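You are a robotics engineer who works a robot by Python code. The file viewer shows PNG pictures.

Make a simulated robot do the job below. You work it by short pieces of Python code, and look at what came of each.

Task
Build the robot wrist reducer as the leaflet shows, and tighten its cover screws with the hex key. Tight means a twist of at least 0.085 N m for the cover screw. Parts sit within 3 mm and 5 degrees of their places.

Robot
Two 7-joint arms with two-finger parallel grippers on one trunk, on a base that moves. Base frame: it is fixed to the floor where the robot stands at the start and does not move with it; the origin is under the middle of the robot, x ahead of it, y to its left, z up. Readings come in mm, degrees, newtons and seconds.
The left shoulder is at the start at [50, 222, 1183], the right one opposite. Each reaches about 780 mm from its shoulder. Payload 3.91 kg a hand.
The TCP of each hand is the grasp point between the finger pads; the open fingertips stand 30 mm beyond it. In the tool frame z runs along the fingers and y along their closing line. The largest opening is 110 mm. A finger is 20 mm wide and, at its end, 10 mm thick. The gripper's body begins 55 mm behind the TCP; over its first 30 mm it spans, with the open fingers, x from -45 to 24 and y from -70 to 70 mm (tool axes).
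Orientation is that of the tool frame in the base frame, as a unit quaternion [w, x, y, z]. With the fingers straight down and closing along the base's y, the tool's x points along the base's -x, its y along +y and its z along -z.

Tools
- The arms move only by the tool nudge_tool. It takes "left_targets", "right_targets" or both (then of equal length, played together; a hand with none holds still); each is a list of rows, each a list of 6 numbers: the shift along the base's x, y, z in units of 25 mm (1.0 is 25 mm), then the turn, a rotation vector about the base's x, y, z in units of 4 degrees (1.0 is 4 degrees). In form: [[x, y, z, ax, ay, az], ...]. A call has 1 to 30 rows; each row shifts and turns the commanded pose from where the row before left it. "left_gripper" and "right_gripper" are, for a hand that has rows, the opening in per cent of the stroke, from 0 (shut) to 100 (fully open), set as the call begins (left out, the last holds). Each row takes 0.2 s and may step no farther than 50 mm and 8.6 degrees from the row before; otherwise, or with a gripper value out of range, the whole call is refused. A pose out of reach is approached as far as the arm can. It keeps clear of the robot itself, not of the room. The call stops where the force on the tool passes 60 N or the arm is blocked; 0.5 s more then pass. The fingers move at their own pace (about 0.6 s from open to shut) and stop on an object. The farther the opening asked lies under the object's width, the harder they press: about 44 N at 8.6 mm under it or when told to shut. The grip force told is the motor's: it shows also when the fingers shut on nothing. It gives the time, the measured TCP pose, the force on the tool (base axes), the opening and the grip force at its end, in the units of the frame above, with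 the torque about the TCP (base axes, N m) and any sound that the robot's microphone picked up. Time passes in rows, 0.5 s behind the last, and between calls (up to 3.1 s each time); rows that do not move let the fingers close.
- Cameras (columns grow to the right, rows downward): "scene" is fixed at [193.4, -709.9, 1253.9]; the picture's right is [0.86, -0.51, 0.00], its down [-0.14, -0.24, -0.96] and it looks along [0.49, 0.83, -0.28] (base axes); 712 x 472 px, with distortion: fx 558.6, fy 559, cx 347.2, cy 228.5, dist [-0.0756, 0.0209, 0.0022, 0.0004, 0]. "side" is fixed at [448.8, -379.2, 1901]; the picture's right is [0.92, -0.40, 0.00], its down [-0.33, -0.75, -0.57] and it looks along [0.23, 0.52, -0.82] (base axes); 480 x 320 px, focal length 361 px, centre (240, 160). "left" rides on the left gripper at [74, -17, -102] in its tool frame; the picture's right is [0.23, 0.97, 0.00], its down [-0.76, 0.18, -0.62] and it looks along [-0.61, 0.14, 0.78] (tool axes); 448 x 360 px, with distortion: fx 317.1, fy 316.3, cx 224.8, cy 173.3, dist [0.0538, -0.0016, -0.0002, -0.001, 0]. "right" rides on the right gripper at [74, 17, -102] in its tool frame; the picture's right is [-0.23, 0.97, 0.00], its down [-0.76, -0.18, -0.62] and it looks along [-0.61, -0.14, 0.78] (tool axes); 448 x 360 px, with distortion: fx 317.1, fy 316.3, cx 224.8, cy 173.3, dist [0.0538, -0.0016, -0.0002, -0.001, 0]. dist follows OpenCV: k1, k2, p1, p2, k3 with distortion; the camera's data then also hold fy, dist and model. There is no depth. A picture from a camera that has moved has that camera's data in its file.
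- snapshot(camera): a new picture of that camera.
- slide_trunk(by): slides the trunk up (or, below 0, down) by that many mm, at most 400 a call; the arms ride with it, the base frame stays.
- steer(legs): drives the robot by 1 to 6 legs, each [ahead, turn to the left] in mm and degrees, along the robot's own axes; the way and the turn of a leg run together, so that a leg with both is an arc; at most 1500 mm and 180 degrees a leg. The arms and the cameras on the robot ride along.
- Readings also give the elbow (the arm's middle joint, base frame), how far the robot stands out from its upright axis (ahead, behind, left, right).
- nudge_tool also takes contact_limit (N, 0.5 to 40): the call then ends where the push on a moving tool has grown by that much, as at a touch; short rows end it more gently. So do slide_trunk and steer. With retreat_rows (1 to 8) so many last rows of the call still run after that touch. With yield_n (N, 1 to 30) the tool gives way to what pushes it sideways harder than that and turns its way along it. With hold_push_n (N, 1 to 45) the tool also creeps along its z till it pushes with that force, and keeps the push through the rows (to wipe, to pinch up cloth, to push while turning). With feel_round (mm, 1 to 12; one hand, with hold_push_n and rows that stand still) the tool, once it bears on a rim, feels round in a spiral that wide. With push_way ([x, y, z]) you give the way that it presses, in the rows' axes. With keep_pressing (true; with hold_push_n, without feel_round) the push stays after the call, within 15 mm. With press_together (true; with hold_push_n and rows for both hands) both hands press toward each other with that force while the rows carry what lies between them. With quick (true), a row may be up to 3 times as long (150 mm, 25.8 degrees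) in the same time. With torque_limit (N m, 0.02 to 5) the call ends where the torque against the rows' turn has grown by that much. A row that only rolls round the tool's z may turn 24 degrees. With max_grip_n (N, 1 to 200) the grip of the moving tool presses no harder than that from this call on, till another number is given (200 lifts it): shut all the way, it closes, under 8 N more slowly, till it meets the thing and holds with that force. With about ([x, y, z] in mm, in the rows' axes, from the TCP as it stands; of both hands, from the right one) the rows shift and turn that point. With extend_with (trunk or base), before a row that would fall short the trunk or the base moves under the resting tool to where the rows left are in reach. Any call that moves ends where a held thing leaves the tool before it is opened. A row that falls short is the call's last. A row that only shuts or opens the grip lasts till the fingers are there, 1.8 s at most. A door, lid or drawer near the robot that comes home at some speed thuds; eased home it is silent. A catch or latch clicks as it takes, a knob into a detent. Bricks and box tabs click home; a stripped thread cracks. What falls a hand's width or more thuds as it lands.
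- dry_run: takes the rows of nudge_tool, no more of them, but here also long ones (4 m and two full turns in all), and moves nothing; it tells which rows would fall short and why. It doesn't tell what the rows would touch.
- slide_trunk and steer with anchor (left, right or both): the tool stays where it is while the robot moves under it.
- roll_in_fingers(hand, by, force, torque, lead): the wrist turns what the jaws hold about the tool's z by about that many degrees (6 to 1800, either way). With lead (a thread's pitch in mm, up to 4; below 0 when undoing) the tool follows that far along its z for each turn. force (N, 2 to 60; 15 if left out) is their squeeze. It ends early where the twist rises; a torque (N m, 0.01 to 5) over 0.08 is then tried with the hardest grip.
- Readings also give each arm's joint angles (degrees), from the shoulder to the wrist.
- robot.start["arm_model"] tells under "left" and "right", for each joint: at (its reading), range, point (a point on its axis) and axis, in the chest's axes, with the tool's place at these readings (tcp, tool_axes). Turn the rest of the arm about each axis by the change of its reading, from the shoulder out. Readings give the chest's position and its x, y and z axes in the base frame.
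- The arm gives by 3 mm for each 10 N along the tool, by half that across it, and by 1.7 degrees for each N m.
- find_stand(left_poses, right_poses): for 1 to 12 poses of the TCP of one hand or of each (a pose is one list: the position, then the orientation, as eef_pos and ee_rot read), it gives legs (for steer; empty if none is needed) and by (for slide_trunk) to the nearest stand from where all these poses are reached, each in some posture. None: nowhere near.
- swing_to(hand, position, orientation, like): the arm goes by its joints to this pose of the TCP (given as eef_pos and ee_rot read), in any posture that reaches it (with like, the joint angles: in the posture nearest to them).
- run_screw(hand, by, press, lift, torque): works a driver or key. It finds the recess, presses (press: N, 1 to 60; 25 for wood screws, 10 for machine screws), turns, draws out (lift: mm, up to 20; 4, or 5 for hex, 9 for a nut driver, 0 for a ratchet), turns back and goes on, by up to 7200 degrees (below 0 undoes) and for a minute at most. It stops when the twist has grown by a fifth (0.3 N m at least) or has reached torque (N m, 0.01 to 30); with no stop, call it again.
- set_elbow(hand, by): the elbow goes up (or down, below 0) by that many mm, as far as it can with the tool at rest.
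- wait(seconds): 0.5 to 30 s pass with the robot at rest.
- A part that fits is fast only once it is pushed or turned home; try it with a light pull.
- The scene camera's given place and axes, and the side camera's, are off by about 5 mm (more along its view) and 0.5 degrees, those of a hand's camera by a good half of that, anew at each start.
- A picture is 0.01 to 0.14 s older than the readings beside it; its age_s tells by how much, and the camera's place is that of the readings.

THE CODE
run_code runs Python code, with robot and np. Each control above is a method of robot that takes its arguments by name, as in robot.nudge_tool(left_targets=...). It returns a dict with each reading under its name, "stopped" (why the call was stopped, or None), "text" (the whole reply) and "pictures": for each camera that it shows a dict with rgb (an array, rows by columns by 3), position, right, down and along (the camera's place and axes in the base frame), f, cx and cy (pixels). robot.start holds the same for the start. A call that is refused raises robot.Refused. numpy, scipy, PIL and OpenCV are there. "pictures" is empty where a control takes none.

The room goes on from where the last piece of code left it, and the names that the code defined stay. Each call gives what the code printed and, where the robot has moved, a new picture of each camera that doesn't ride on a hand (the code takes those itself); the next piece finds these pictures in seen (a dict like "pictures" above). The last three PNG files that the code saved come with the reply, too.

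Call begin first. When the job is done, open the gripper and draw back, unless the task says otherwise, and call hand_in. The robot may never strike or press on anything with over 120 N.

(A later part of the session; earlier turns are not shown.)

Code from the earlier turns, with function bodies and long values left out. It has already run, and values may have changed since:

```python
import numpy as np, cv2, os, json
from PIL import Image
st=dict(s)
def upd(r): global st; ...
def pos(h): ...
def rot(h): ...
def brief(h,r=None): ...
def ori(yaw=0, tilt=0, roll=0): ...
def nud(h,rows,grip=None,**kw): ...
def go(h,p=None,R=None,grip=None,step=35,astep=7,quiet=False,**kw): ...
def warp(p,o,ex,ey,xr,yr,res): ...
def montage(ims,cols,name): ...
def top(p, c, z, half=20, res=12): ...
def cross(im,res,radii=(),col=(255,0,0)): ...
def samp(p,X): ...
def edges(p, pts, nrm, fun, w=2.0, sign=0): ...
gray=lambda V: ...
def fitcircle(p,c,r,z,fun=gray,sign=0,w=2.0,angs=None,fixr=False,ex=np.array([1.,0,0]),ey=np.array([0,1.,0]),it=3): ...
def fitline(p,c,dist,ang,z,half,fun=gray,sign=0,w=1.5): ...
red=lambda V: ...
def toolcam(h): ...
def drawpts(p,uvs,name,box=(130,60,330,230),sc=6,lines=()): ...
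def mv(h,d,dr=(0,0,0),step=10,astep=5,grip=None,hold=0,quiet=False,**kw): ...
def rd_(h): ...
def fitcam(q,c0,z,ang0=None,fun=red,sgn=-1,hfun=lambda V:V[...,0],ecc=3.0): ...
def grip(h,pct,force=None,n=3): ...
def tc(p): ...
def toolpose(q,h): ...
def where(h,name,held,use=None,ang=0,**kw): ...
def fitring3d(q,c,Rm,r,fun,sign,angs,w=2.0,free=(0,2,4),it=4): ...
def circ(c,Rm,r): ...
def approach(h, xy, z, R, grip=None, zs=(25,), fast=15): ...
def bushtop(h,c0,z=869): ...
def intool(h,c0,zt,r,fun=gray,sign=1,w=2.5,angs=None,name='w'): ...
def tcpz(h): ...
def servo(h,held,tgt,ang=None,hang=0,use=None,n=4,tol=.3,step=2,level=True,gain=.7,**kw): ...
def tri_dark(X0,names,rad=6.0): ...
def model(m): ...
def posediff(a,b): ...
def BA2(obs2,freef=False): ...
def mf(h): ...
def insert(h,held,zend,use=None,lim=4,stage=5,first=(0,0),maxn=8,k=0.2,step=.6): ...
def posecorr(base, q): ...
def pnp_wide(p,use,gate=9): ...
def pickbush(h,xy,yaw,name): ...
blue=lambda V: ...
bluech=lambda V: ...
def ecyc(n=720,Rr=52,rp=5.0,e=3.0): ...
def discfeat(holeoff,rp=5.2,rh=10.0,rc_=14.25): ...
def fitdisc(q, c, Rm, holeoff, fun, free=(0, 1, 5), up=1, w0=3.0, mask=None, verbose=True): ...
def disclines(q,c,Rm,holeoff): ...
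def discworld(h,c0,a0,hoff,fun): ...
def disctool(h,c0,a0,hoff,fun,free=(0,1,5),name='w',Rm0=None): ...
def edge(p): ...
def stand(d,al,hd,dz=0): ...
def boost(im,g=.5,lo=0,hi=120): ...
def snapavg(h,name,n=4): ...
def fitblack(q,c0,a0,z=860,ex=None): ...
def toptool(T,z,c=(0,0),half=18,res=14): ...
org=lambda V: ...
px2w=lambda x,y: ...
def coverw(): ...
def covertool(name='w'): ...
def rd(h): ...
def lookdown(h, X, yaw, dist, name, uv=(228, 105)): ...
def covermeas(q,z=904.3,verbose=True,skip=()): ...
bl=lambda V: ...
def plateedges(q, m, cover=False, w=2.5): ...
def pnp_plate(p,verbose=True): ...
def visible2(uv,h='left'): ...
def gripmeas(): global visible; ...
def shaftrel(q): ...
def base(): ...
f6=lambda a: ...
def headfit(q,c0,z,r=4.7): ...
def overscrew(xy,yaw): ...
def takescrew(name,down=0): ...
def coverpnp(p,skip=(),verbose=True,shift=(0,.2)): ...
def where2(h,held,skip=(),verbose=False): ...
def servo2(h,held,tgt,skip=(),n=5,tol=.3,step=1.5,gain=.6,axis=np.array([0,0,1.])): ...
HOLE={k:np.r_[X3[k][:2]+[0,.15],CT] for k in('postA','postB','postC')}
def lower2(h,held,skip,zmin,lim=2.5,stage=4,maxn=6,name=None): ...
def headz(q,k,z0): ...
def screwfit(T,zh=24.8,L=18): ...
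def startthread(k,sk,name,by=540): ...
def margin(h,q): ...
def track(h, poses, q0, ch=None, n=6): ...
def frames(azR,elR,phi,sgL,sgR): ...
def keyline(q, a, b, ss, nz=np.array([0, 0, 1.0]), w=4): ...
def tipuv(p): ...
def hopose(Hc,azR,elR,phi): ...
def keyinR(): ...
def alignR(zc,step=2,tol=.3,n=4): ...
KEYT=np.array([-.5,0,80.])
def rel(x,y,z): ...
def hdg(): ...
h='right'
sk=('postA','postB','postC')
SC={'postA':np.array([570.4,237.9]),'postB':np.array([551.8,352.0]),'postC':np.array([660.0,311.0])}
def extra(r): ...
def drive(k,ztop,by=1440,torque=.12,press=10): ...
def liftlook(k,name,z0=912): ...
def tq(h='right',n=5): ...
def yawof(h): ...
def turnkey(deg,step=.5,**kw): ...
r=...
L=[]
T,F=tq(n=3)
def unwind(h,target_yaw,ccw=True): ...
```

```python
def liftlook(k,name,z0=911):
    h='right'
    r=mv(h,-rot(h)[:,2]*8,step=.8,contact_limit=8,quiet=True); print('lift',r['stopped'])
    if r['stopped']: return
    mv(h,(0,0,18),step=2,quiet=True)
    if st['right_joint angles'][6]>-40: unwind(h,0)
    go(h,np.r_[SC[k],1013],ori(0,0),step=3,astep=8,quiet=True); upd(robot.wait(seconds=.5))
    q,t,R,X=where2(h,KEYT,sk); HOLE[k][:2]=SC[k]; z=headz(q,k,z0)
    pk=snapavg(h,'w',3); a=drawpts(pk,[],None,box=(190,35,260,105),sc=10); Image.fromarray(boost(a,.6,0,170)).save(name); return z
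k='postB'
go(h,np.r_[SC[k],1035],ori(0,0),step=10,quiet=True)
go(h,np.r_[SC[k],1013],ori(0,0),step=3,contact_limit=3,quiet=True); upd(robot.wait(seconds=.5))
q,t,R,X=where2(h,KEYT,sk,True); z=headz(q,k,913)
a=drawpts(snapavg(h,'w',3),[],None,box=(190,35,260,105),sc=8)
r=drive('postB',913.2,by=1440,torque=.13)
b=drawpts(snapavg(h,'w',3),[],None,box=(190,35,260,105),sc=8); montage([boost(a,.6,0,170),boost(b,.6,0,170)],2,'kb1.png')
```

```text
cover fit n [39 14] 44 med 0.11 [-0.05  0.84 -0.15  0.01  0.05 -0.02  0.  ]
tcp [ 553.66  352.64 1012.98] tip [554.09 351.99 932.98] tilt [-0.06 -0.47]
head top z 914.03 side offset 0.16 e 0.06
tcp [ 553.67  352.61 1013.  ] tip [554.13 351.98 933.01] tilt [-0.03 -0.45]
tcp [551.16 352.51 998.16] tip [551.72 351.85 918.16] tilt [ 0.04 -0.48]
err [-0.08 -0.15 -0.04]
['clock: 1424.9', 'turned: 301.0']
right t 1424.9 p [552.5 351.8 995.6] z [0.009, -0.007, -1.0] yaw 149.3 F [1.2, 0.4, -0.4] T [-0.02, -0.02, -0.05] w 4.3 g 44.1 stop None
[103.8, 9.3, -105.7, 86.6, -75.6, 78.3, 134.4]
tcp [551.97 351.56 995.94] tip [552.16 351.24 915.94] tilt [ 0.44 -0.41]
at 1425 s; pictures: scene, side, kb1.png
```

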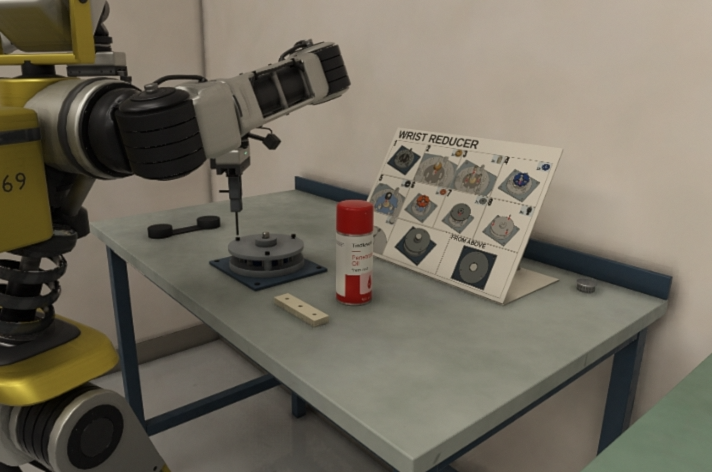

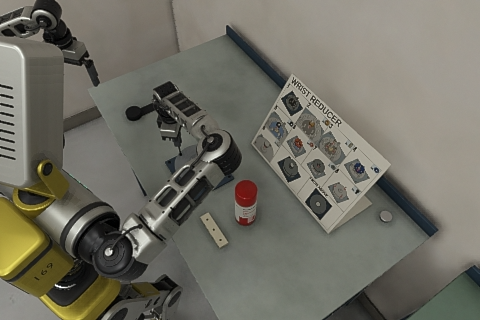

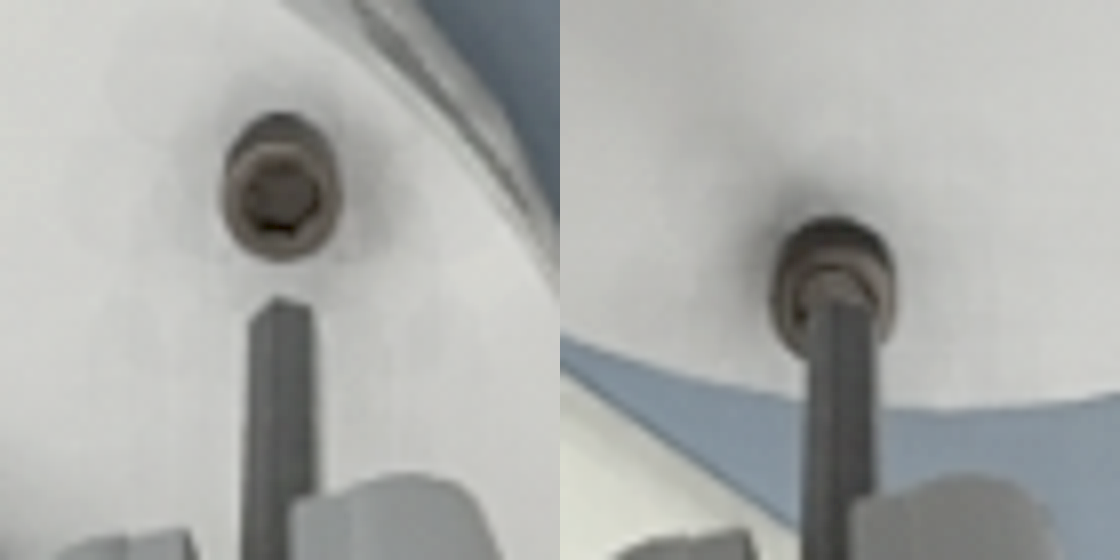

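```python
print(r['text'][-200:])
z=liftlook('postB','kb2.png',912)
r=drive('postB',min(z,912.5),by=1440,torque=.13)
b=drawpts(snapavg(h,'w',3),[],None,box=(190,35,260,105),sc=8); Image.fromarray(boost(b,.6,0,170)).save('kb3.png')
```

```text
heading: [176.7, 126.3, 29.9]
stands out: [498.0, 293.0, 551.0, 314.0]
chest position: [179.7, 123.9, 1175.6]
chest axes: [[0.8685, 0.4957, 0.0], [-0.4957, 0.8685, 0.0], [0.0, 0.0, 1.0]]
turned: 301.0
lift None
right t 1436.4 p [ 552.8  351.7 1020.6] z [-0.008, 0.006, -1.0] yaw -0.0 F [-0.1, -0.2, 0.0] T [0.01, -0.03, 0.03] w 4.3 g 44.1 stop None
[97.3, 11.5, -92.2, 86.4, -82.4, 89.3, -75.6] [606.4, 63.8, 1211.5]
tcp [ 550.96  351.2  1013.67] tip [551.4  351.32 933.68] tilt [-0.04  0.09]
head top z 911.98 side offset 0.19 e 0.05
tcp [ 550.93  351.25 1013.7 ] tip [551.4  351.35 933.7 ] tilt [-0.02  0.08]
tcp [551.02 351.91 997.44] tip [551.45 352.05 917.44] tilt [-0.05  0.1 ]
err [-0.35  0.05  0.46]
['clock: 1483.7', 'turned: 73.0', 'stopped: the twist has grown']
right t 1483.7 p [551.8 350.5 985.6] z [0.01, 0.004, -1.0] yaw -176.6 F [0.0, -0.7, 0.5] T [-0.01, -0.03, 0.02] w 4.3 g 43.8 stop the twist has grown
[93.4, 11.1, -93.7, 87.0, -87.1, 87.2, 102.0]
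tcp [552.2  352.21 985.84] tip [552.44 352.33 905.84] tilt [0.52 0.11]
at 1484 s; pictures: scene, side, kb2.png, kb3.png
```

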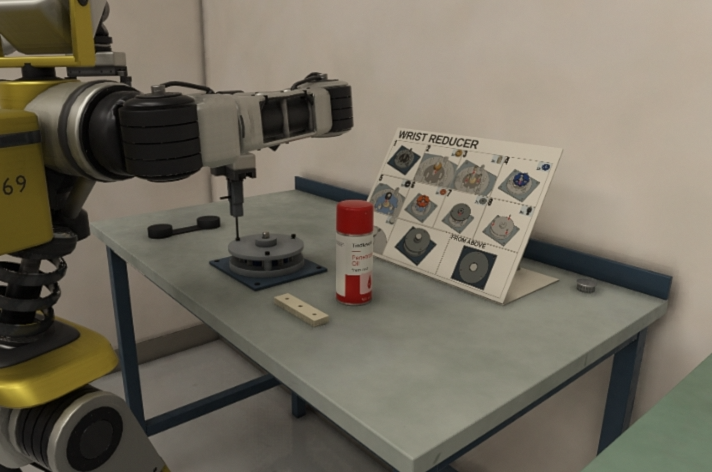

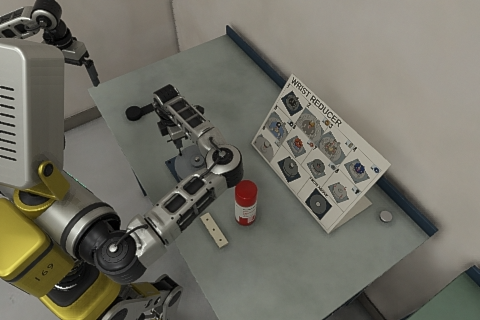

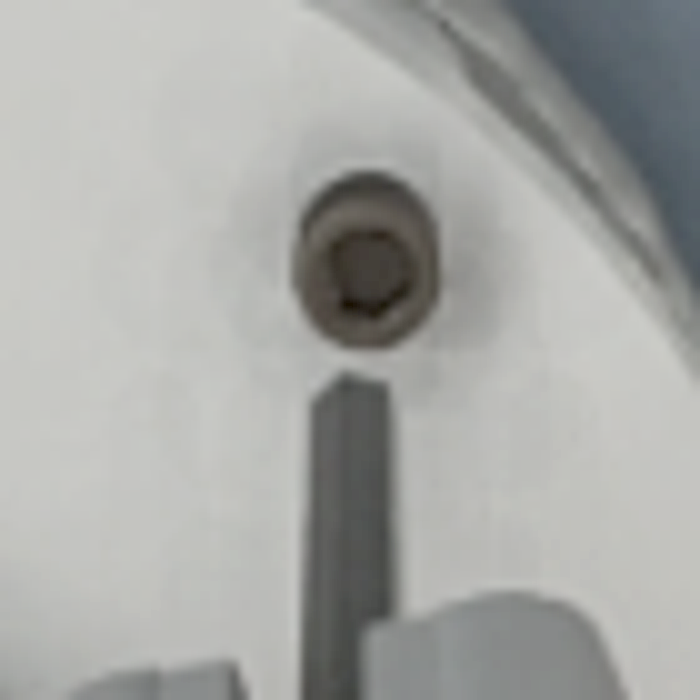

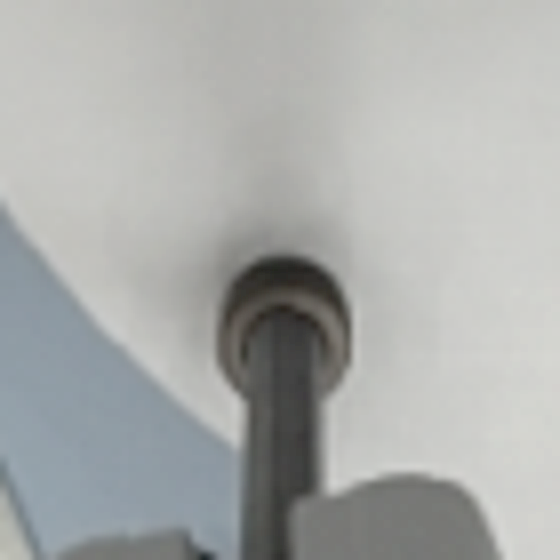

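```python
def ramp(maxn=16,deg=3,T0lim=.17,Tlim=.11):
    log=[]
    for i in range(maxn):
        if st['right_joint angles'][6]>160: print('wrist end'); break
        r=turnkey(deg,step=1); T1=st['right_ft_torque'][2]; L=[]
        for j in range(3): upd(robot.wait(seconds=.5)); L.append(st['right_ft_torque'][2])
        print('yaw %.1f'%yawof('right'),'T0',T1,L,'F',st['right_mean force'],pos('right')[2],[l for l in r['text'].split('\n') if not l.startswith(('left_','right_','chest','stands','trunk','robot x','clock','right joints'))])
        if T1>=T0lim and np.mean(L)>=.085 or np.mean(L)>=Tlim or T1>=.22: break
print(tq(n=5))
ramp()
```

```text
(array([ 0.01,  0.  , -0.  ]), array([ 0.18, -0.24, -0.23]))
yaw -179.8 T0 0.11 [0.09, 0.02, 0.05] F [0.07, -0.04, 0.29] 985.5 []
yaw 177.0 T0 0.17 [0.04, 0.06, 0.02] F [0.01, 0.39, 2.48] 985.5 []
yaw 174.0 T0 0.14 [0.04, 0.02, 0.03] F [-2.16, 1.37, 0.1] 985.5 []
yaw 171.4 T0 0.11 [0.09, 0.09, 0.06] F [-0.99, -0.05, -0.16] 985.5 []
yaw 168.2 T0 0.15 [0.05, 0.03, 0.03] F [-0.03, 0.02, -0.07] 985.5 []
yaw 165.2 T0 0.15 [0.1, 0.09, 0.08] F [0.46, -0.89, 0.26] 985.5 []
yaw 162.2 T0 0.23 [0.16, 0.09, 0.11] F [-0.97, -2.09, 0.11] 985.5 []
at 1504 s; pictures: scene, side
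```

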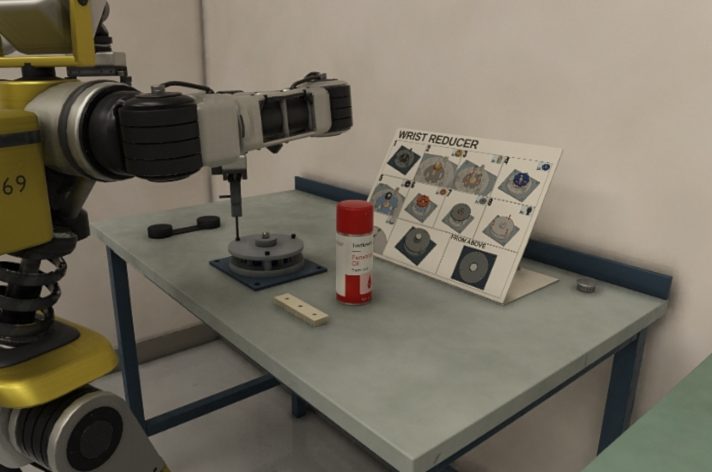

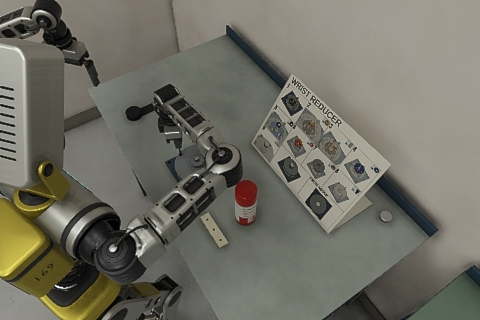

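```python
turnkey(-1.5); print(tq(n=3))
r=mv(h,-rot(h)[:,2]*8,step=.8,contact_limit=8,quiet=True); print(r['stopped'])
mv(h,(0,0,18),step=2); upd(robot.wait(seconds=.5))
pk=snapavg(h,'kb4',8); q=coverpnp(pk,sk); t,R=toolpose(q,h); z=headz(q,'postB',910.5)
im=warp(q,np.r_[SC['postB'],910.3],R[:,1],-R[:,0],(-8,8),(-8,8),45)
hexp=np.array([[np.sin(a),-np.cos(a)] for a in np.radians(np.arange(0,361,60))])*2.9*45+360
im=boost(im,.7,10,110).copy(); cv2.polylines(im,[hexp.astype(np.int32)],False,(0,255,0),1); Image.fromarray(im).save('kb4.png')
```

```text
(array([-0.05, -0.01,  0.03]), array([ 0.01, -0.38,  2.47]))
None
right t 1510.9 p [ 552.7  351.8 1010. ] z [0.01, 0.003, -1.0] yaw 163.8 F [-0.4, -0.2, 0.1] T [0.0, 0.01, -0.03] w 4.2 g 44.0 stop None
  cover fit n [43  0] 20 med 0.07 [-0.82  0.94 -0.15 -0.02 -0.01  0.01  0.  ]
head top z 910.13 side offset -0.12 e 0.06
at 1511 s; pictures: scene, side, kb4.png
```

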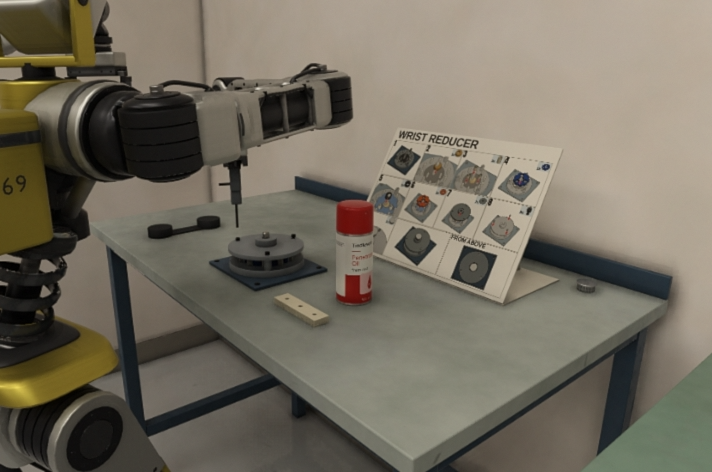

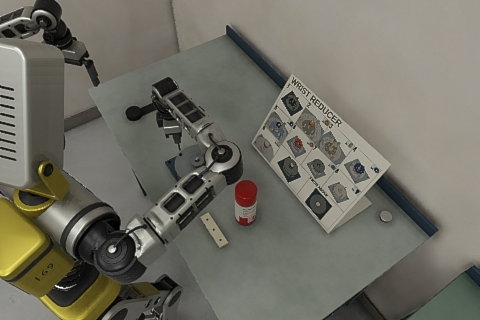

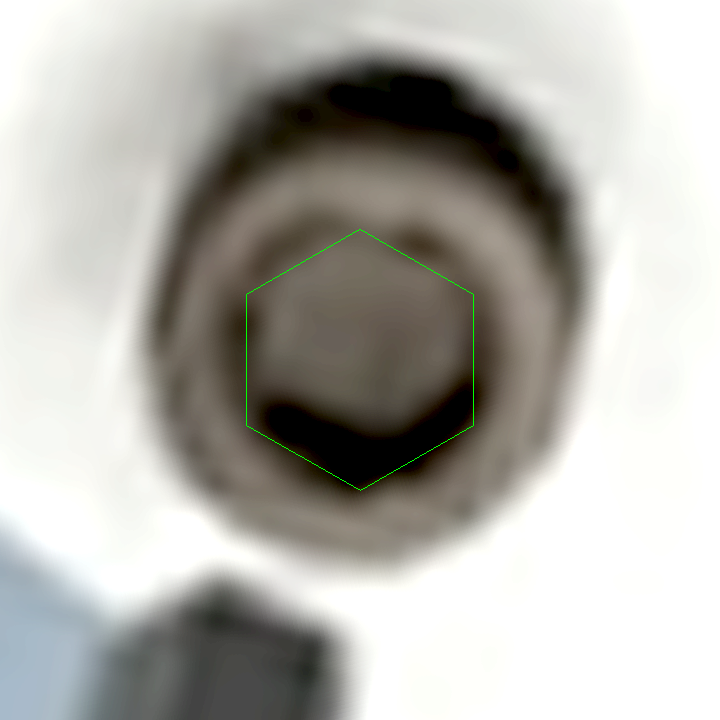

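```python
mv(h,(0,0,25),step=5,quiet=True); unwind(h,0)
k='postC'
go(h,np.r_[SC[k],1035],ori(0,0),step=10,quiet=True)
go(h,np.r_[SC[k],1013],ori(0,0),step=3,contact_limit=3,quiet=True); upd(robot.wait(seconds=.5))
q,t,R,X=where2(h,KEYT,sk,True); z=headz(q,k,913); print(st['right_joint angles'],st['right_elbow'])
a=drawpts(snapavg(h,'w',3),[],None,box=(190,35,260,105),sc=8)
r=drive('postC',913.8,by=1440,torque=.13)
b=drawpts(snapavg(h,'w',3),[],None,box=(190,35,260,105),sc=8); montage([boost(a,.6,0,170),boost(b,.6,0,170)],2,'kc1.png')
```

```text
right t 1519.1 p [ 552.9  353.4 1034.7] z [-0.006, -0.004, -1.0] yaw -0.1 F [-0.4, 0.2, -0.5] T [0.01, 0.02, 0.03] w 4.2 g 44.2 stop None
[93.7, 10.7, -84.7, 85.2, -86.4, 96.3, -75.2] [606.6, 66.0, 1191.0]
  cover fit n [43  0] 33 med 0.08 [-0.36  0.05  0.15 -0.04  0.03  0.02  0.  ]
tcp [ 660.72  310.93 1014.14] tip [660.85 311.34 934.14] tilt [-0.27  0.29]
head top z 914.72 side offset 0.31 e 0.03
[90.5, 20.2, -86.4, 76.7, -90.2, 93.6, -94.1] [624.2, 24.5, 1187.0]
tcp [ 660.7   310.94 1014.17] tip [660.83 311.34 934.18] tilt [-0.27  0.28]
tcp [660.02 310.57 997.77] tip [660.18 310.98 917.77] tilt [-0.24  0.3 ]
err [ 0.18 -0.02 -1.03]
['clock: 1583.1', 'turned: 161.0']
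right t 1583.1 p [660.6 309.4 993.2] z [0.011, -0.001, -1.0] yaw 123.4 F [0.3, -0.8, -0.3] T [0.02, -0.02, -0.01] w 4.2 g 44.3 stop None
[83.7, 19.8, -79.9, 77.4, -98.2, 96.5, 142.9]
tcp [660.67 309.92 993.69] tip [661.33 310.18 913.69] tilt [ 0.67 -0.11]
at 1583 s; pictures: scene, side, kc1.png
```

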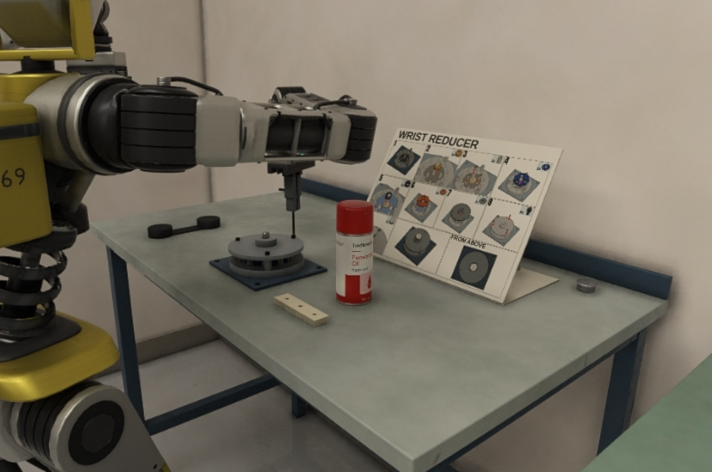

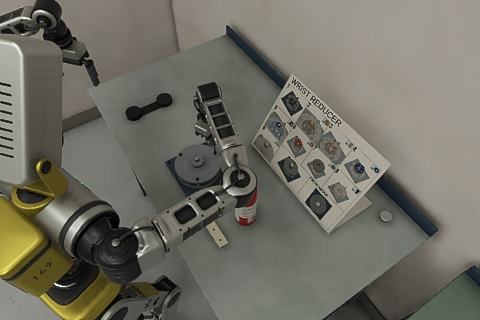

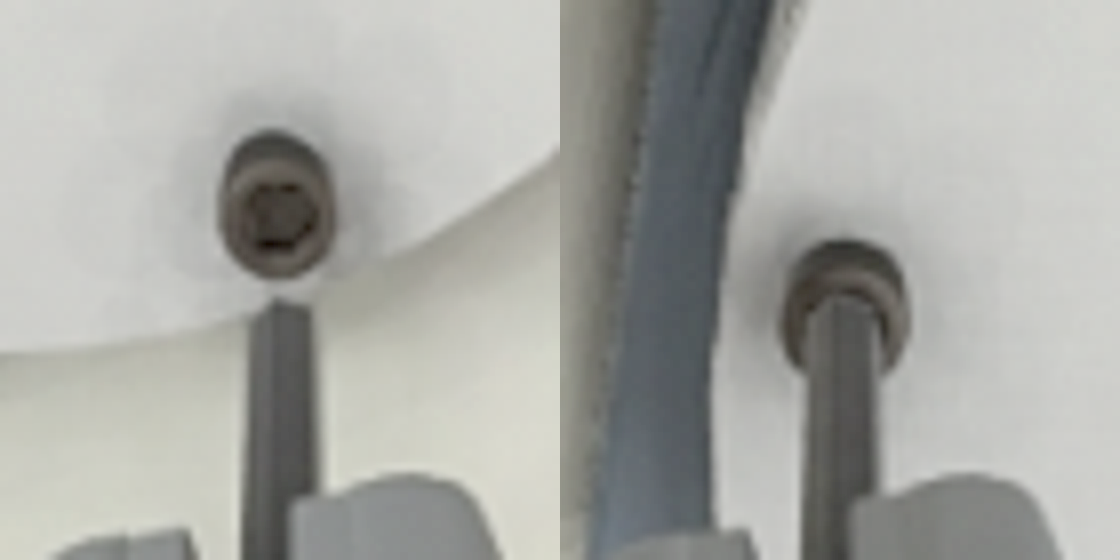

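```python
z=liftlook('postC','kc2.png',912.5)
r=drive('postC',min(z,913),by=1440,torque=.13)
b=drawpts(snapavg(h,'w',3),[],None,box=(190,35,260,105),sc=8); Image.fromarray(boost(b,.6,0,170)).save('kc3.png')
```

```text
lift None
right t 1595.6 p [ 661.3  309.4 1016.8] z [-0.004, -0.006, -1.0] yaw 0.1 F [0.3, -0.2, -0.2] T [0.03, -0.04, -0.03] w 4.2 g 44.0 stop None
[88.7, 19.7, -82.8, 76.1, -92.5, 96.6, -94.1] [624.1, 25.2, 1176.6]
tcp [ 660.11  311.76 1014.85] tip [660.04 311.37 934.86] tilt [-0.41 -0.28]
head top z 913.62 side offset 0.37 e 0.06
tcp [ 660.12  311.78 1014.85] tip [660.04 311.39 934.85] tilt [-0.41 -0.28]
tcp [659.94 312.36 997.79] tip [659.94 311.95 917.79] tilt [-0.36 -0.29]
tcp [660.03 310.87 998.25] tip [660.03 310.59 918.25] tilt [-0.36 -0.19]
err [ 0.03 -0.41  0.25]
['clock: 1658.8', 'turned: 197.0', 'stopped: the twist has grown']
right t 1658.8 p [660.8 310.5 984.7] z [0.01, 0.016, -1.0] yaw -143.7 F [-0.2, 0.3, 0.1] T [0.04, 0.07, 0.01] w 4.2 g 44.2 stop the twist has grown
[82.4, 20.3, -79.4, 78.1, -99.2, 95.3, 50.0]
tcp [660.89 310.53 985.73] tip [661.22 311.47 905.73] tilt [0.53 0.89]
at 1659 s; pictures: scene, side, kc2.png, kc3.png
```

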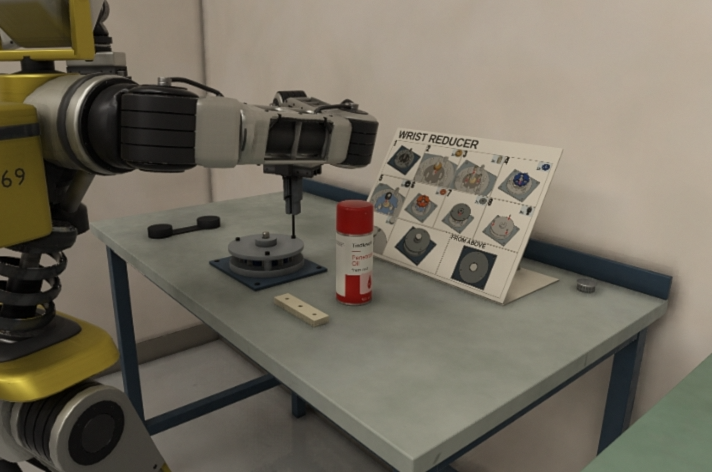

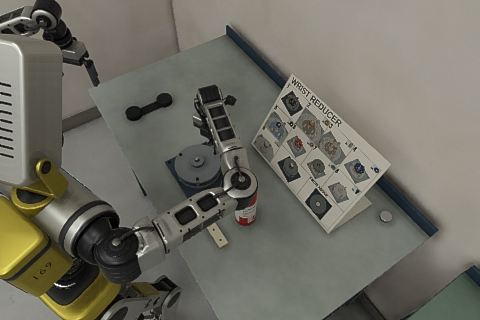

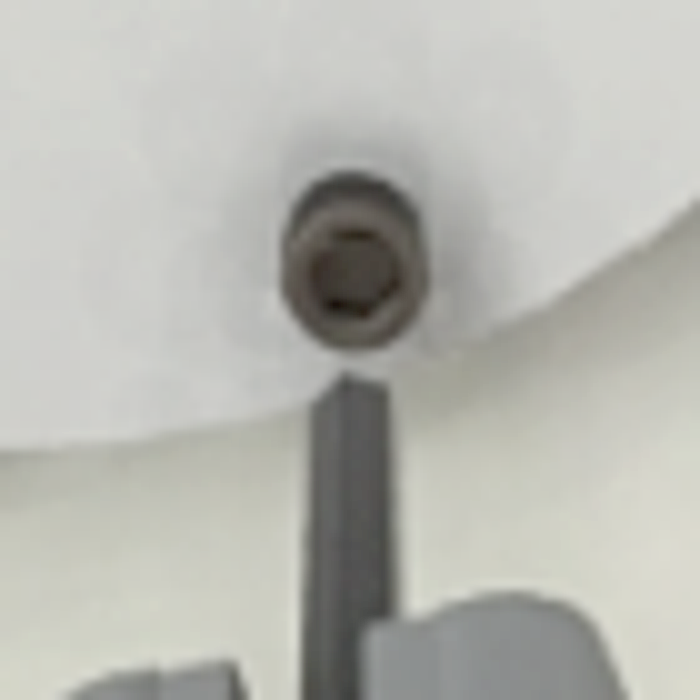

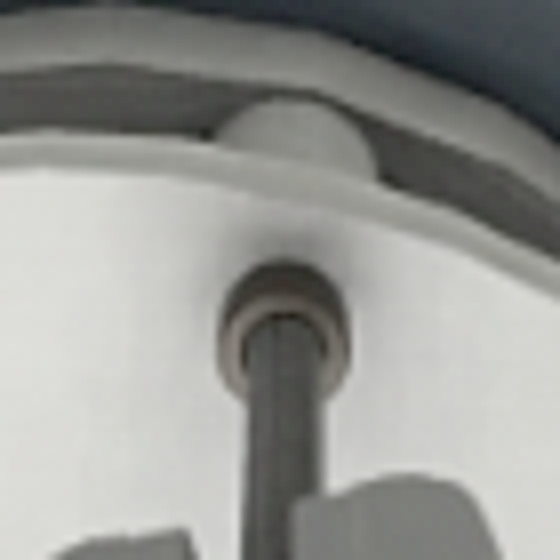

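```python
print(tq(n=4))
ramp(maxn=20)
```

```text
(array([0.04, 0.1 , 0.01]), array([-1.15,  0.33,  0.04]))
yaw -146.3 T0 -0.03 [0.01, 0.01, 0.03] F [0.06, -0.22, 0.02] 984.7 []
yaw -149.4 T0 0.02 [0.02, 0.04, 0.05] F [0.2, -0.77, -0.43] 985.6 []
yaw -152.7 T0 0.1 [0.08, 0.09, 0.06] F [-0.65, 0.88, 0.48] 986.3 []
yaw -155.8 T0 0.12 [0.08, 0.07, 0.06] F [-1.78, 1.34, 2.75] 986.3 []
yaw -158.7 T0 0.11 [0.01, 0.02, 0.04] F [0.02, 0.28, 2.42] 986.3 []
yaw -161.7 T0 0.12 [0.09, 0.06, 0.02] F [-0.99, -1.24, 2.69] 986.3 []
yaw -164.7 T0 0.17 [0.05, 0.02, 0.05] F [-0.95, -0.63, 0.27] 986.3 []
yaw -167.5 T0 0.13 [0.07, 0.11, 0.08] F [-0.9, -1.9, 2.69] 986.3 []
yaw -170.5 T0 0.19 [0.11, 0.08, 0.06] F [0.06, -0.03, 0.03] 986.3 []
yaw -173.5 T0 0.19 [0.07, 0.09, 0.09] F [-0.49, -1.99, 2.78] 986.3 []
yaw -176.6 T0 0.2 [0.1, 0.09, 0.08] F [0.06, 0.13, 2.83] 986.3 []
at 1689 s; pictures: scene, side
```

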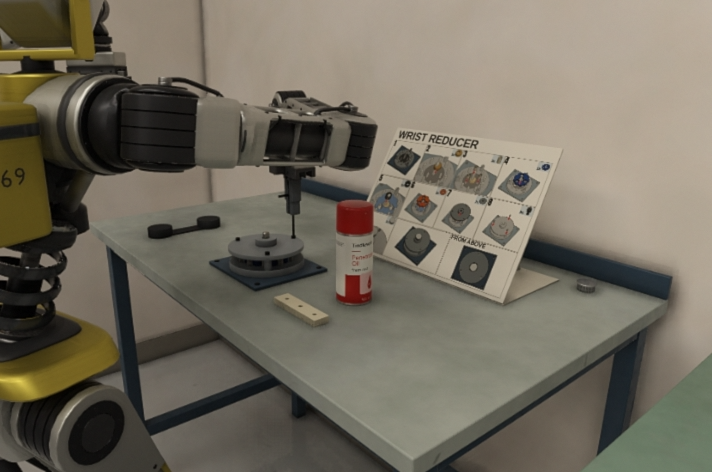

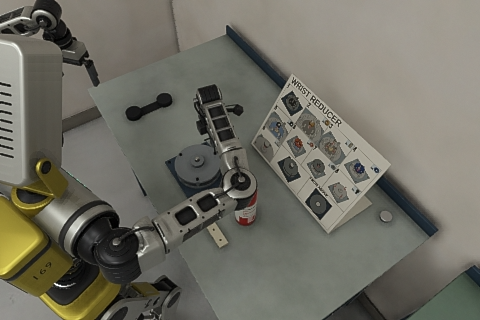

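```python
turnkey(-1.5); print(tq(n=2))
z=liftlook('postC','kc4.png',910.5)
def reinsert(k,yaw,name):
    h='right'
    go(h,np.r_[pos(h)[:2],1035],None,step=5,quiet=True)
    go(h,np.r_[SC[k],1035],ori(yaw,0),step=10,quiet=True)
    go(h,np.r_[SC[k],1010],ori(yaw,0),step=3,contact_limit=3,quiet=True); upd(robot.wait(seconds=.5))
    q=coverpnp(snapavg(h,'w',6),sk); t,R=toolpose(q,h); c,e=headfit(q,SC[k],910.3); print('head',c,e)
    im=warp(q,np.r_[c,910.3],R[:,1],-R[:,0],(-8,8),(-8,8),35)
    hexp=np.array([[np.sin(a),-np.cos(a)] for a in np.radians(np.arange(0,361,60))])*2.9*35+280
    im=boost(im,.7,10,110).copy(); cv2.polylines(im,[hexp.astype(np.int32)],False,(0,255,0),1)
    q,t,R,X=servo2(h,KEYT,np.r_[c,912.0],skip=sk,n=7,tol=.3)
    a=drawpts(snapavg(h,'w',3),[],None,box=(190,35,260,105),sc=8); montage([im,boost(a,.6,0,170)],2,name); return c
cA=reinsert('postA',-7,'ka7.png')
```

```text
(array([-0.  ,  0.04,  0.02]), array([-0.06,  0.1 ,  0.27]))
lift None
right t 1701.0 p [ 660.7  310.3 1011.3] z [-0.016, -0.012, -1.0] yaw 0.6 F [-0.4, 0.5, 0.1] T [-0.01, -0.02, 0.03] w 4.4 g 43.7 stop None
[87.2, 19.1, -81.7, 75.1, -93.5, 97.2, -95.2] [622.4, 30.1, 1173.0]
tcp [ 660.54  311.96 1012.79] tip [660.81 311.96 932.79] tilt [-0.16  0.01]
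head top z 912.39 side offset 0.26 e 0.06
  cover fit n [36 34] 18 med 0.08 [ 1.01  0.08  0.19 -0.04 -0.03 -0.01  0.  ]
head [570.9  237.81] 0.09616278300428327
tcp [ 569.22  236.87 1007.78] tip [569.91 237.35 927.79] tilt [0.14 0.39]
tcp [570.21 236.95 993.04] tip [570.91 237.45 913.05] tilt [0.15 0.4 ]
tcp [570.32 236.93 993.18] tip [571.03 237.43 913.18] tilt [0.15 0.4 ]
tcp [570.18 236.99 992.2 ] tip [570.86 237.45 912.2 ] tilt [0.13 0.37]
tcp [570.28 236.96 992.25] tip [570.95 237.42 912.25] tilt [0.12 0.38]
tcp [570.31 237.03 991.04] tip [570.98 237.47 911.04] tilt [0.12 0.36]
tcp [570.31 236.99 991.16] tip [571.   237.45 911.16] tilt [0.14 0.37]
tcp [570.1  238.31 992.54] tip [570.76 238.8  912.54] tilt [0.12 0.4 ]
err [-0.15  0.99  0.54]
at 1717 s; pictures: scene, side, kc4.png, ka7.png
```

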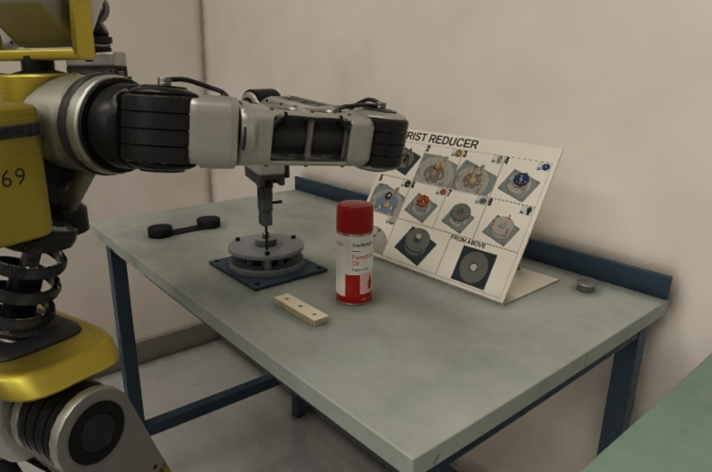

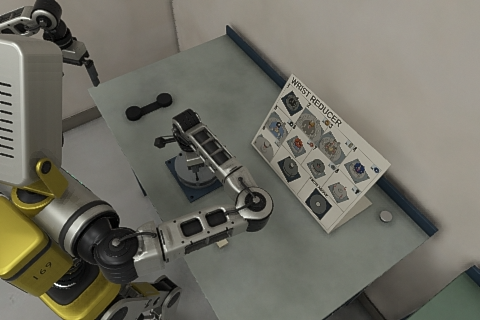

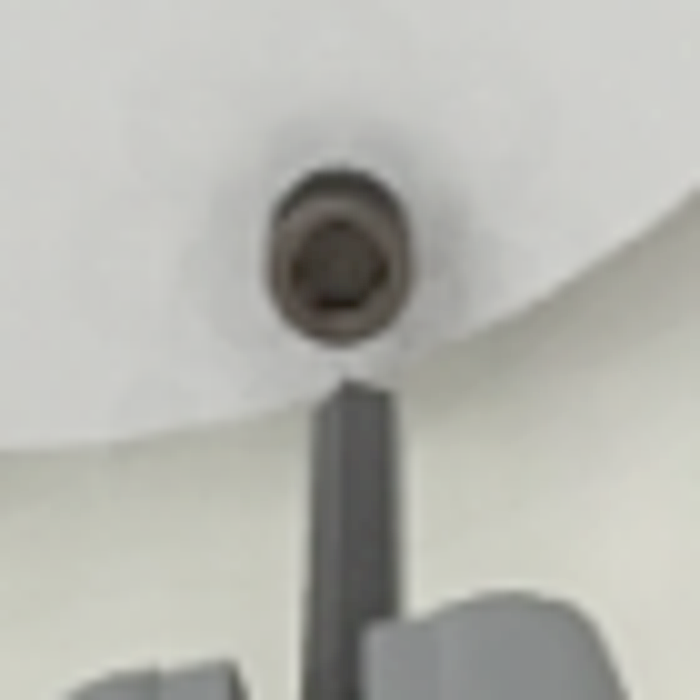

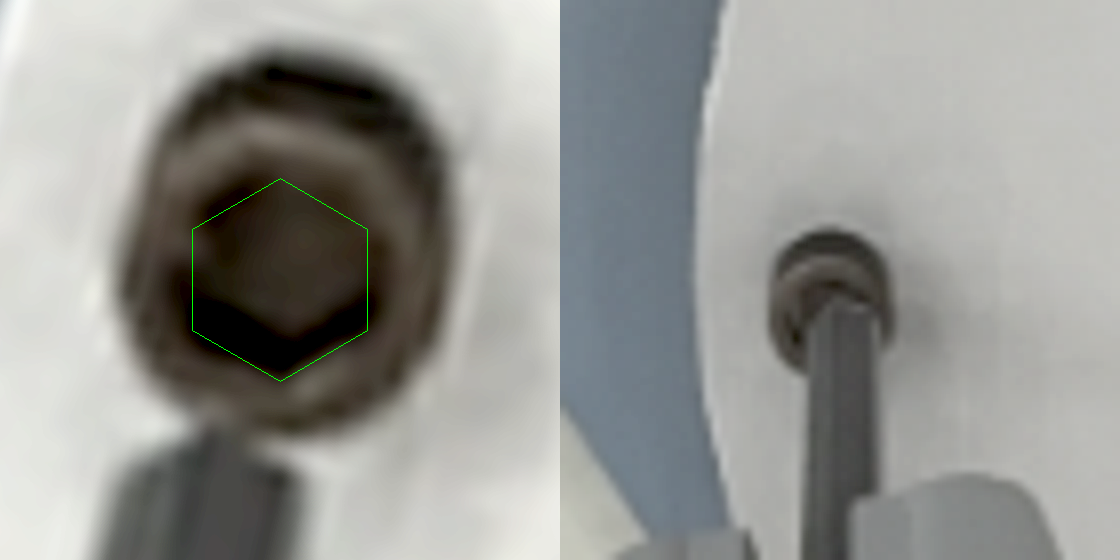

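```python
for i in range(4):
    mv(h,(0,-.35,0),step=.2,hold=1,quiet=True); q,t,R,X=where2(h,KEYT,sk)
    if X[1]<cA[1]+.3: break
r=mv(h,(0,0,-6),step=.3,contact_limit=4,quiet=True); print(r['stopped']); upd(robot.wait(seconds=.5)); print(mf(h)); q,t,R,X=where2(h,KEYT,sk)
a=drawpts(snapavg(h,'w',3),[],None,box=(190,35,260,105),sc=8); Image.fromarray(boost(a,.6,0,170)).save('ka8.png')
```

```text
tcp [570.1  238.24 992.43] tip [570.74 238.76 912.43] tilt [0.1  0.41]
tcp [569.46 237.32 992.48] tip [570.13 237.84 912.49] tilt [0.13 0.42]
stopped in row 19 (right hand): the force on the tool changed by as much as was asked; the commanded pose now lies on the row's line, as far along as the tool got
[-0.02  0.54 -0.39]
tcp [570.7  236.72 989.09] tip [571.31 237.19 909.1 ] tilt [0.08 0.38]
at 1723 s; pictures: scene, side, ka8.png
```

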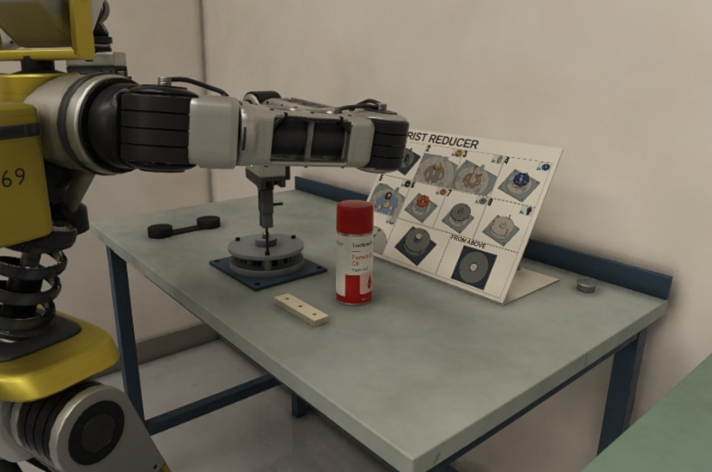

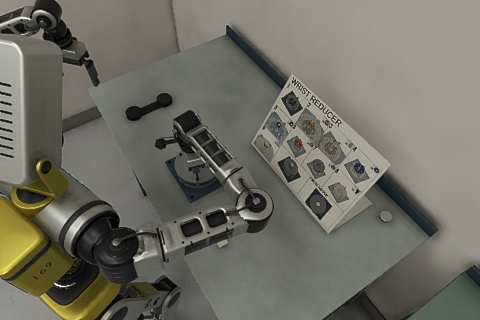

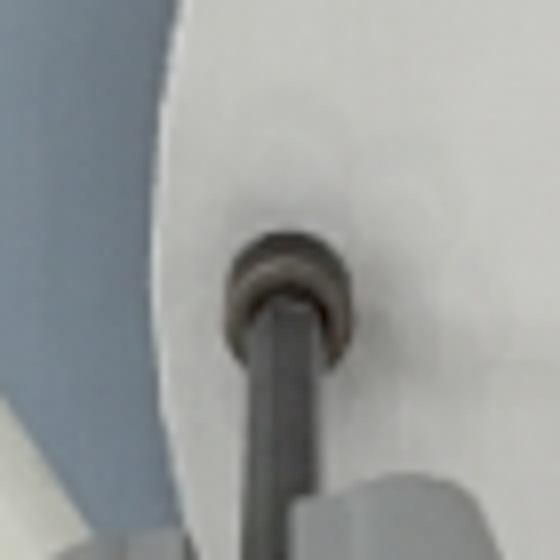

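```python
r=nud(h,[[0]*6]*10,hold_push_n=7,feel_round=1.5); extra(r); brief(h)
q,t,R,X=where2(h,KEYT,sk)
a=drawpts(snapavg(h,'w',3),[],None,box=(190,35,260,105),sc=8); Image.fromarray(boost(a,.6,0,170)).save('ka9.png')
if X[2]<906.5:
    print(tq(n=3)); ramp(maxn=7,deg=2.5,T0lim=.14,Tlim=.09)
```

```text
['clock: 1739.9', "right joints allow a turn about the tool's z of: [240.0, -100.0]", 'the right tool went since the first touch: [0.4, -0.3, -0.1]']
right t 1739.9 p [569.9 236.4 984.7] z [0.001, 0.01, -1.0] yaw -7.6 F [-0.2, 1.0, 4.9] T [0.11, 0.04, -0.03] w 4.4 g 44.0 stop None
tcp [570.34 236.87 985.26] tip [570.86 237.72 905.27] tilt [0.02 0.66]
(array([0.13, 0.07, 0.02]), array([-0.83,  1.65,  5.92]))
yaw -9.4 T0 0.15 [0.09, 0.09, 0.04] F [0.16, 2.76, 7.53] 983.9 []
yaw -12.1 T0 0.18 [0.04, 0.04, 0.06] F [0.44, 0.96, 7.96] 983.8 []
yaw -14.2 T0 0.18 [0.12, 0.11, 0.13] F [0.4, 1.42, 7.54] 983.8 []
at 1749 s; pictures: scene, side, ka9.png
```

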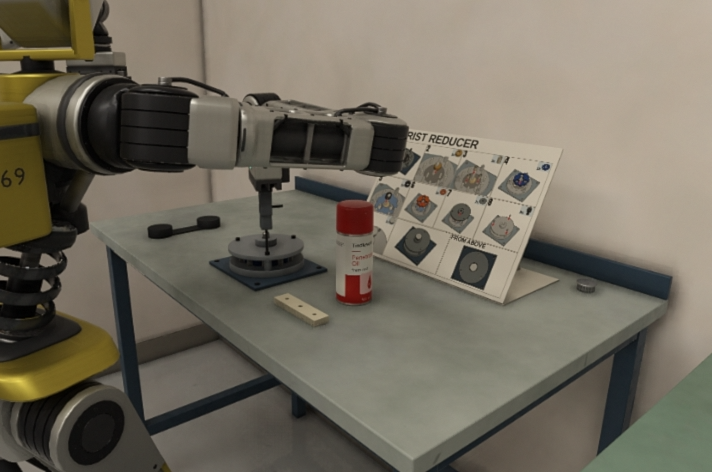

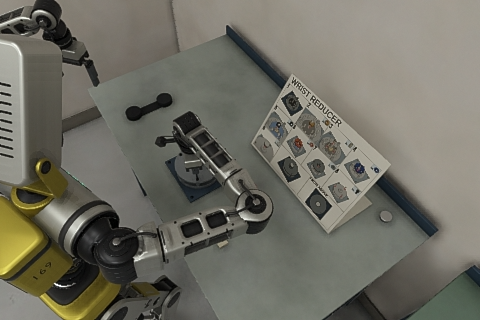

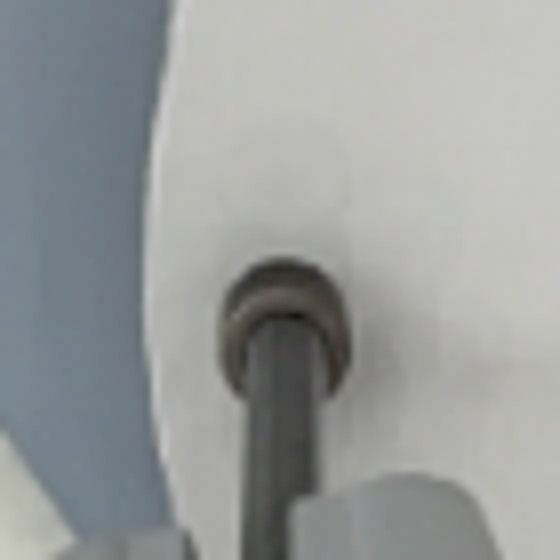

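```python
turnkey(-1.5)
r=mv(h,-rot(h)[:,2]*10,step=.8,contact_limit=12,quiet=True); print(r['stopped'])
mv(h,(0,0,8),step=1.5)
KEYT=np.array([-.5,0,79.])
cB=reinsert('postB',-12,'kb7.png')
```

```text
None
right t 1754.0 p [570.  234.5 998.9] z [0.005, 0.006, -1.0] yaw -13.0 F [1.0, 0.4, -0.5] T [-0.03, -0.03, 0.04] w 4.4 g 44.2 stop None
  cover fit n [42  0] 19 med 0.12 [-0.34 -0.16 -0.35 -0.08  0.04 -0.09  0.  ]
head [552.3  352.15] 0.06153659035663139
tcp [ 552.5   352.   1009.21] tip [553.03 352.05 930.21] tilt [0.03 0.11]
tcp [551.07 352.39 990.62] tip [551.54 352.5  911.62] tilt [-0.01  0.15]
tcp [551.12 352.32 990.51] tip [551.61 352.4  911.52] tilt [0.01 0.14]
tcp [551.65 352.07 990.16] tip [552.32 352.03 911.17] tilt [0.13 0.05]
err [ 0.03 -0.12 -0.83]
at 1766 s; pictures: scene, side, kb7.png
```

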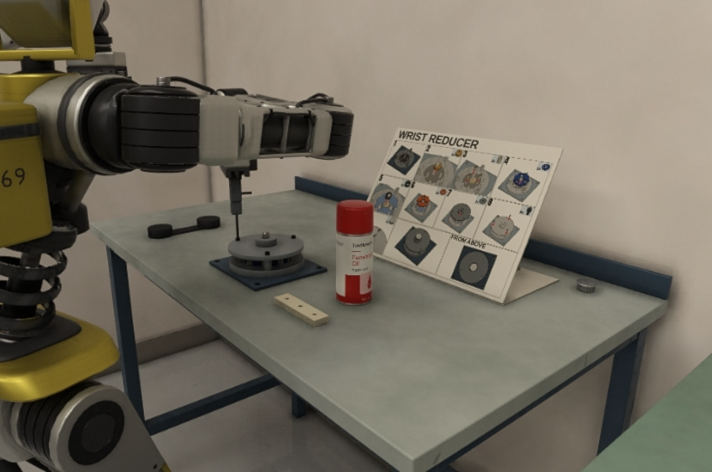

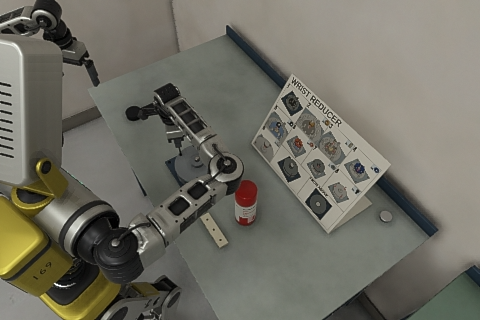

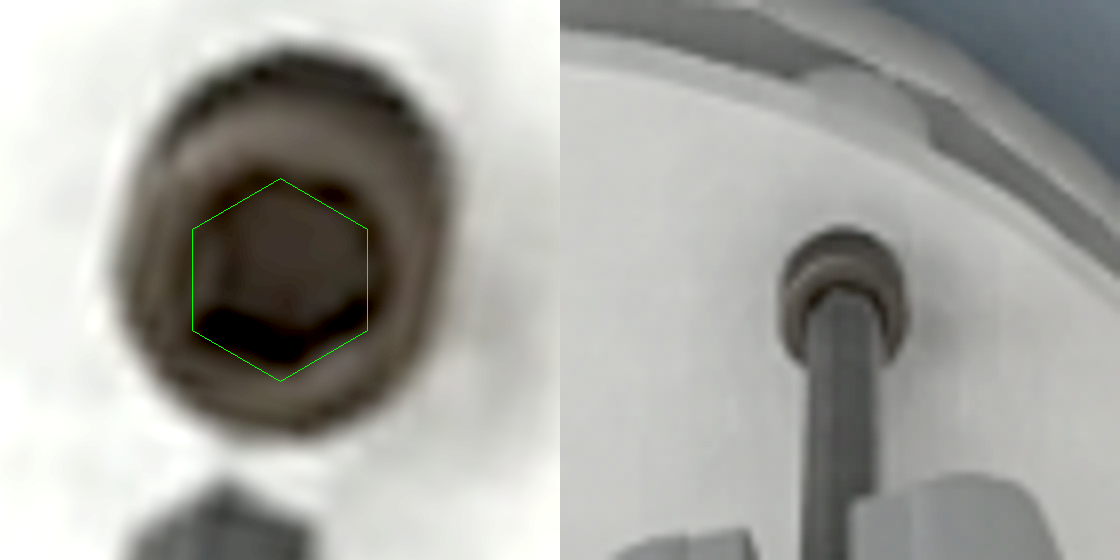

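```python
r=mv(h,(-.2,0,-4),step=.3,contact_limit=4,quiet=True); print(r['stopped']); q,t,R,X=where2(h,KEYT,sk)
if X[2]>907.8:
    r=nud(h,[[0]*6]*10,hold_push_n=7,feel_round=1.5); extra(r); brief(h)
    q,t,R,X=where2(h,KEYT,sk)
a=drawpts(snapavg(h,'w',3),[],None,box=(190,35,260,105),sc=8); Image.fromarray(boost(a,.6,0,170)).save('kb9.png')
if X[2]<907.8:
    print(tq(n=3)); ramp(maxn=6,deg=2.5,T0lim=.14,Tlim=.09)
```

```text
None
tcp [551.56 351.86 986.94] tip [552.13 351.94 907.94] tilt [0.06 0.14]
['clock: 1786.4', "right joints allow a turn about the tool's z of: [240.0, -110.0]", 'the right tool went since the first touch: [0.0, -0.5, -0.1]']
right t 1786.4 p [550.9 351.1 985.1] z [0.001, 0.01, -1.0] yaw -12.4 F [1.3, 1.2, 5.3] T [0.07, -0.12, -0.02] w 4.4 g 43.9 stop None
tcp [551.47 351.16 985.55] tip [551.91 351.84 906.56] tilt [-0.04  0.57]
(array([ 0.1 , -0.09, -0.01]), array([1.51, 1.27, 5.62]))
yaw -14.6 T0 0.07 [0.0, 0.0, 0.02] F [2.2, 0.45, 7.77] 985.1 []
yaw -16.8 T0 0.14 [0.11, 0.09, 0.11] F [3.16, 2.0, 5.72] 986.1 []
at 1793 s; pictures: scene, side, kb9.png
```

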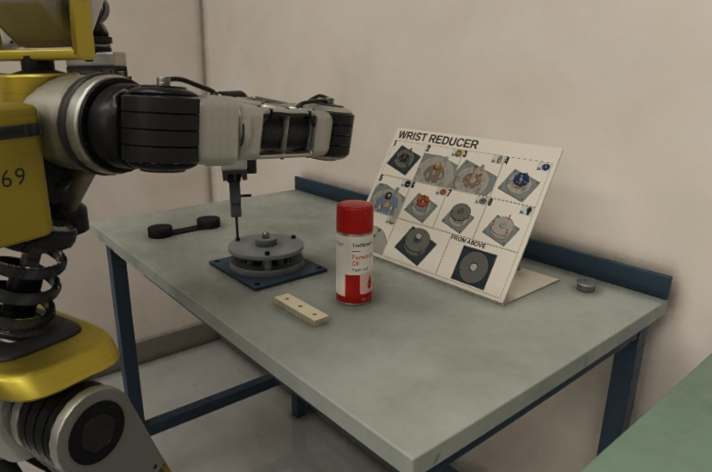

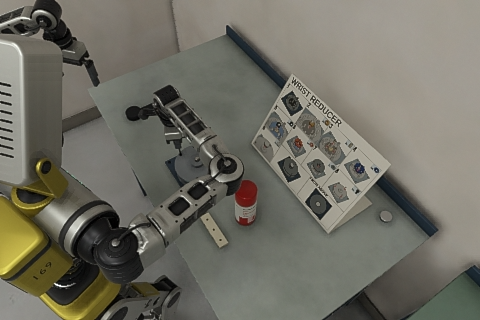

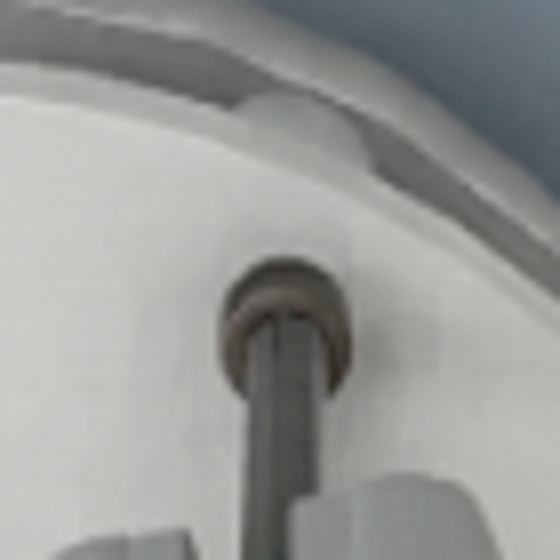

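```python
turnkey(-1.5)
r=mv(h,-rot(h)[:,2]*10,step=.8,contact_limit=12,quiet=True); print(r['stopped'])
mv(h,(0,0,15),step=2,quiet=True)
go(h,[560,300,1100],ori(0,0),step=10,quiet=True)
go(h,rel(380,-130,1200),ori(hdg()-20,10),step=12)
r=upd(robot.steer(legs=[[-25,0],[0,-54.7]])); print(r['stopped']); base(); brief('right'); brief('left')
```

```text
None
right t 1804.0 p [ 571.   202.2 1199.7] z [0.169, 0.029, -0.985] yaw 9.8 F [0.0, -0.8, -0.6] T [-0.02, -0.02, 0.04] w 4.4 g 44.2 stop None
None
base [157.4, 113.7, -25.2] [-273.  482.] None
right t 1807.5 p [ 447.2 -164.8 1198.2] z [0.12, -0.126, -0.985] yaw -45.2 F [0.5, 1.3, -0.3] T [0.0, 0.0, -0.01] w 4.4 g 44.4 stop None
left t 1807.5 p [ 598.2  229.6 1179.3] z [-0.004, -0.002, -1.0] yaw -4.9 F [0.7, -0.8, -0.2] T [0.02, 0.01, 0.0] w 109.8 g 0.0 stop None
at 1808 s; pictures: scene, side
```

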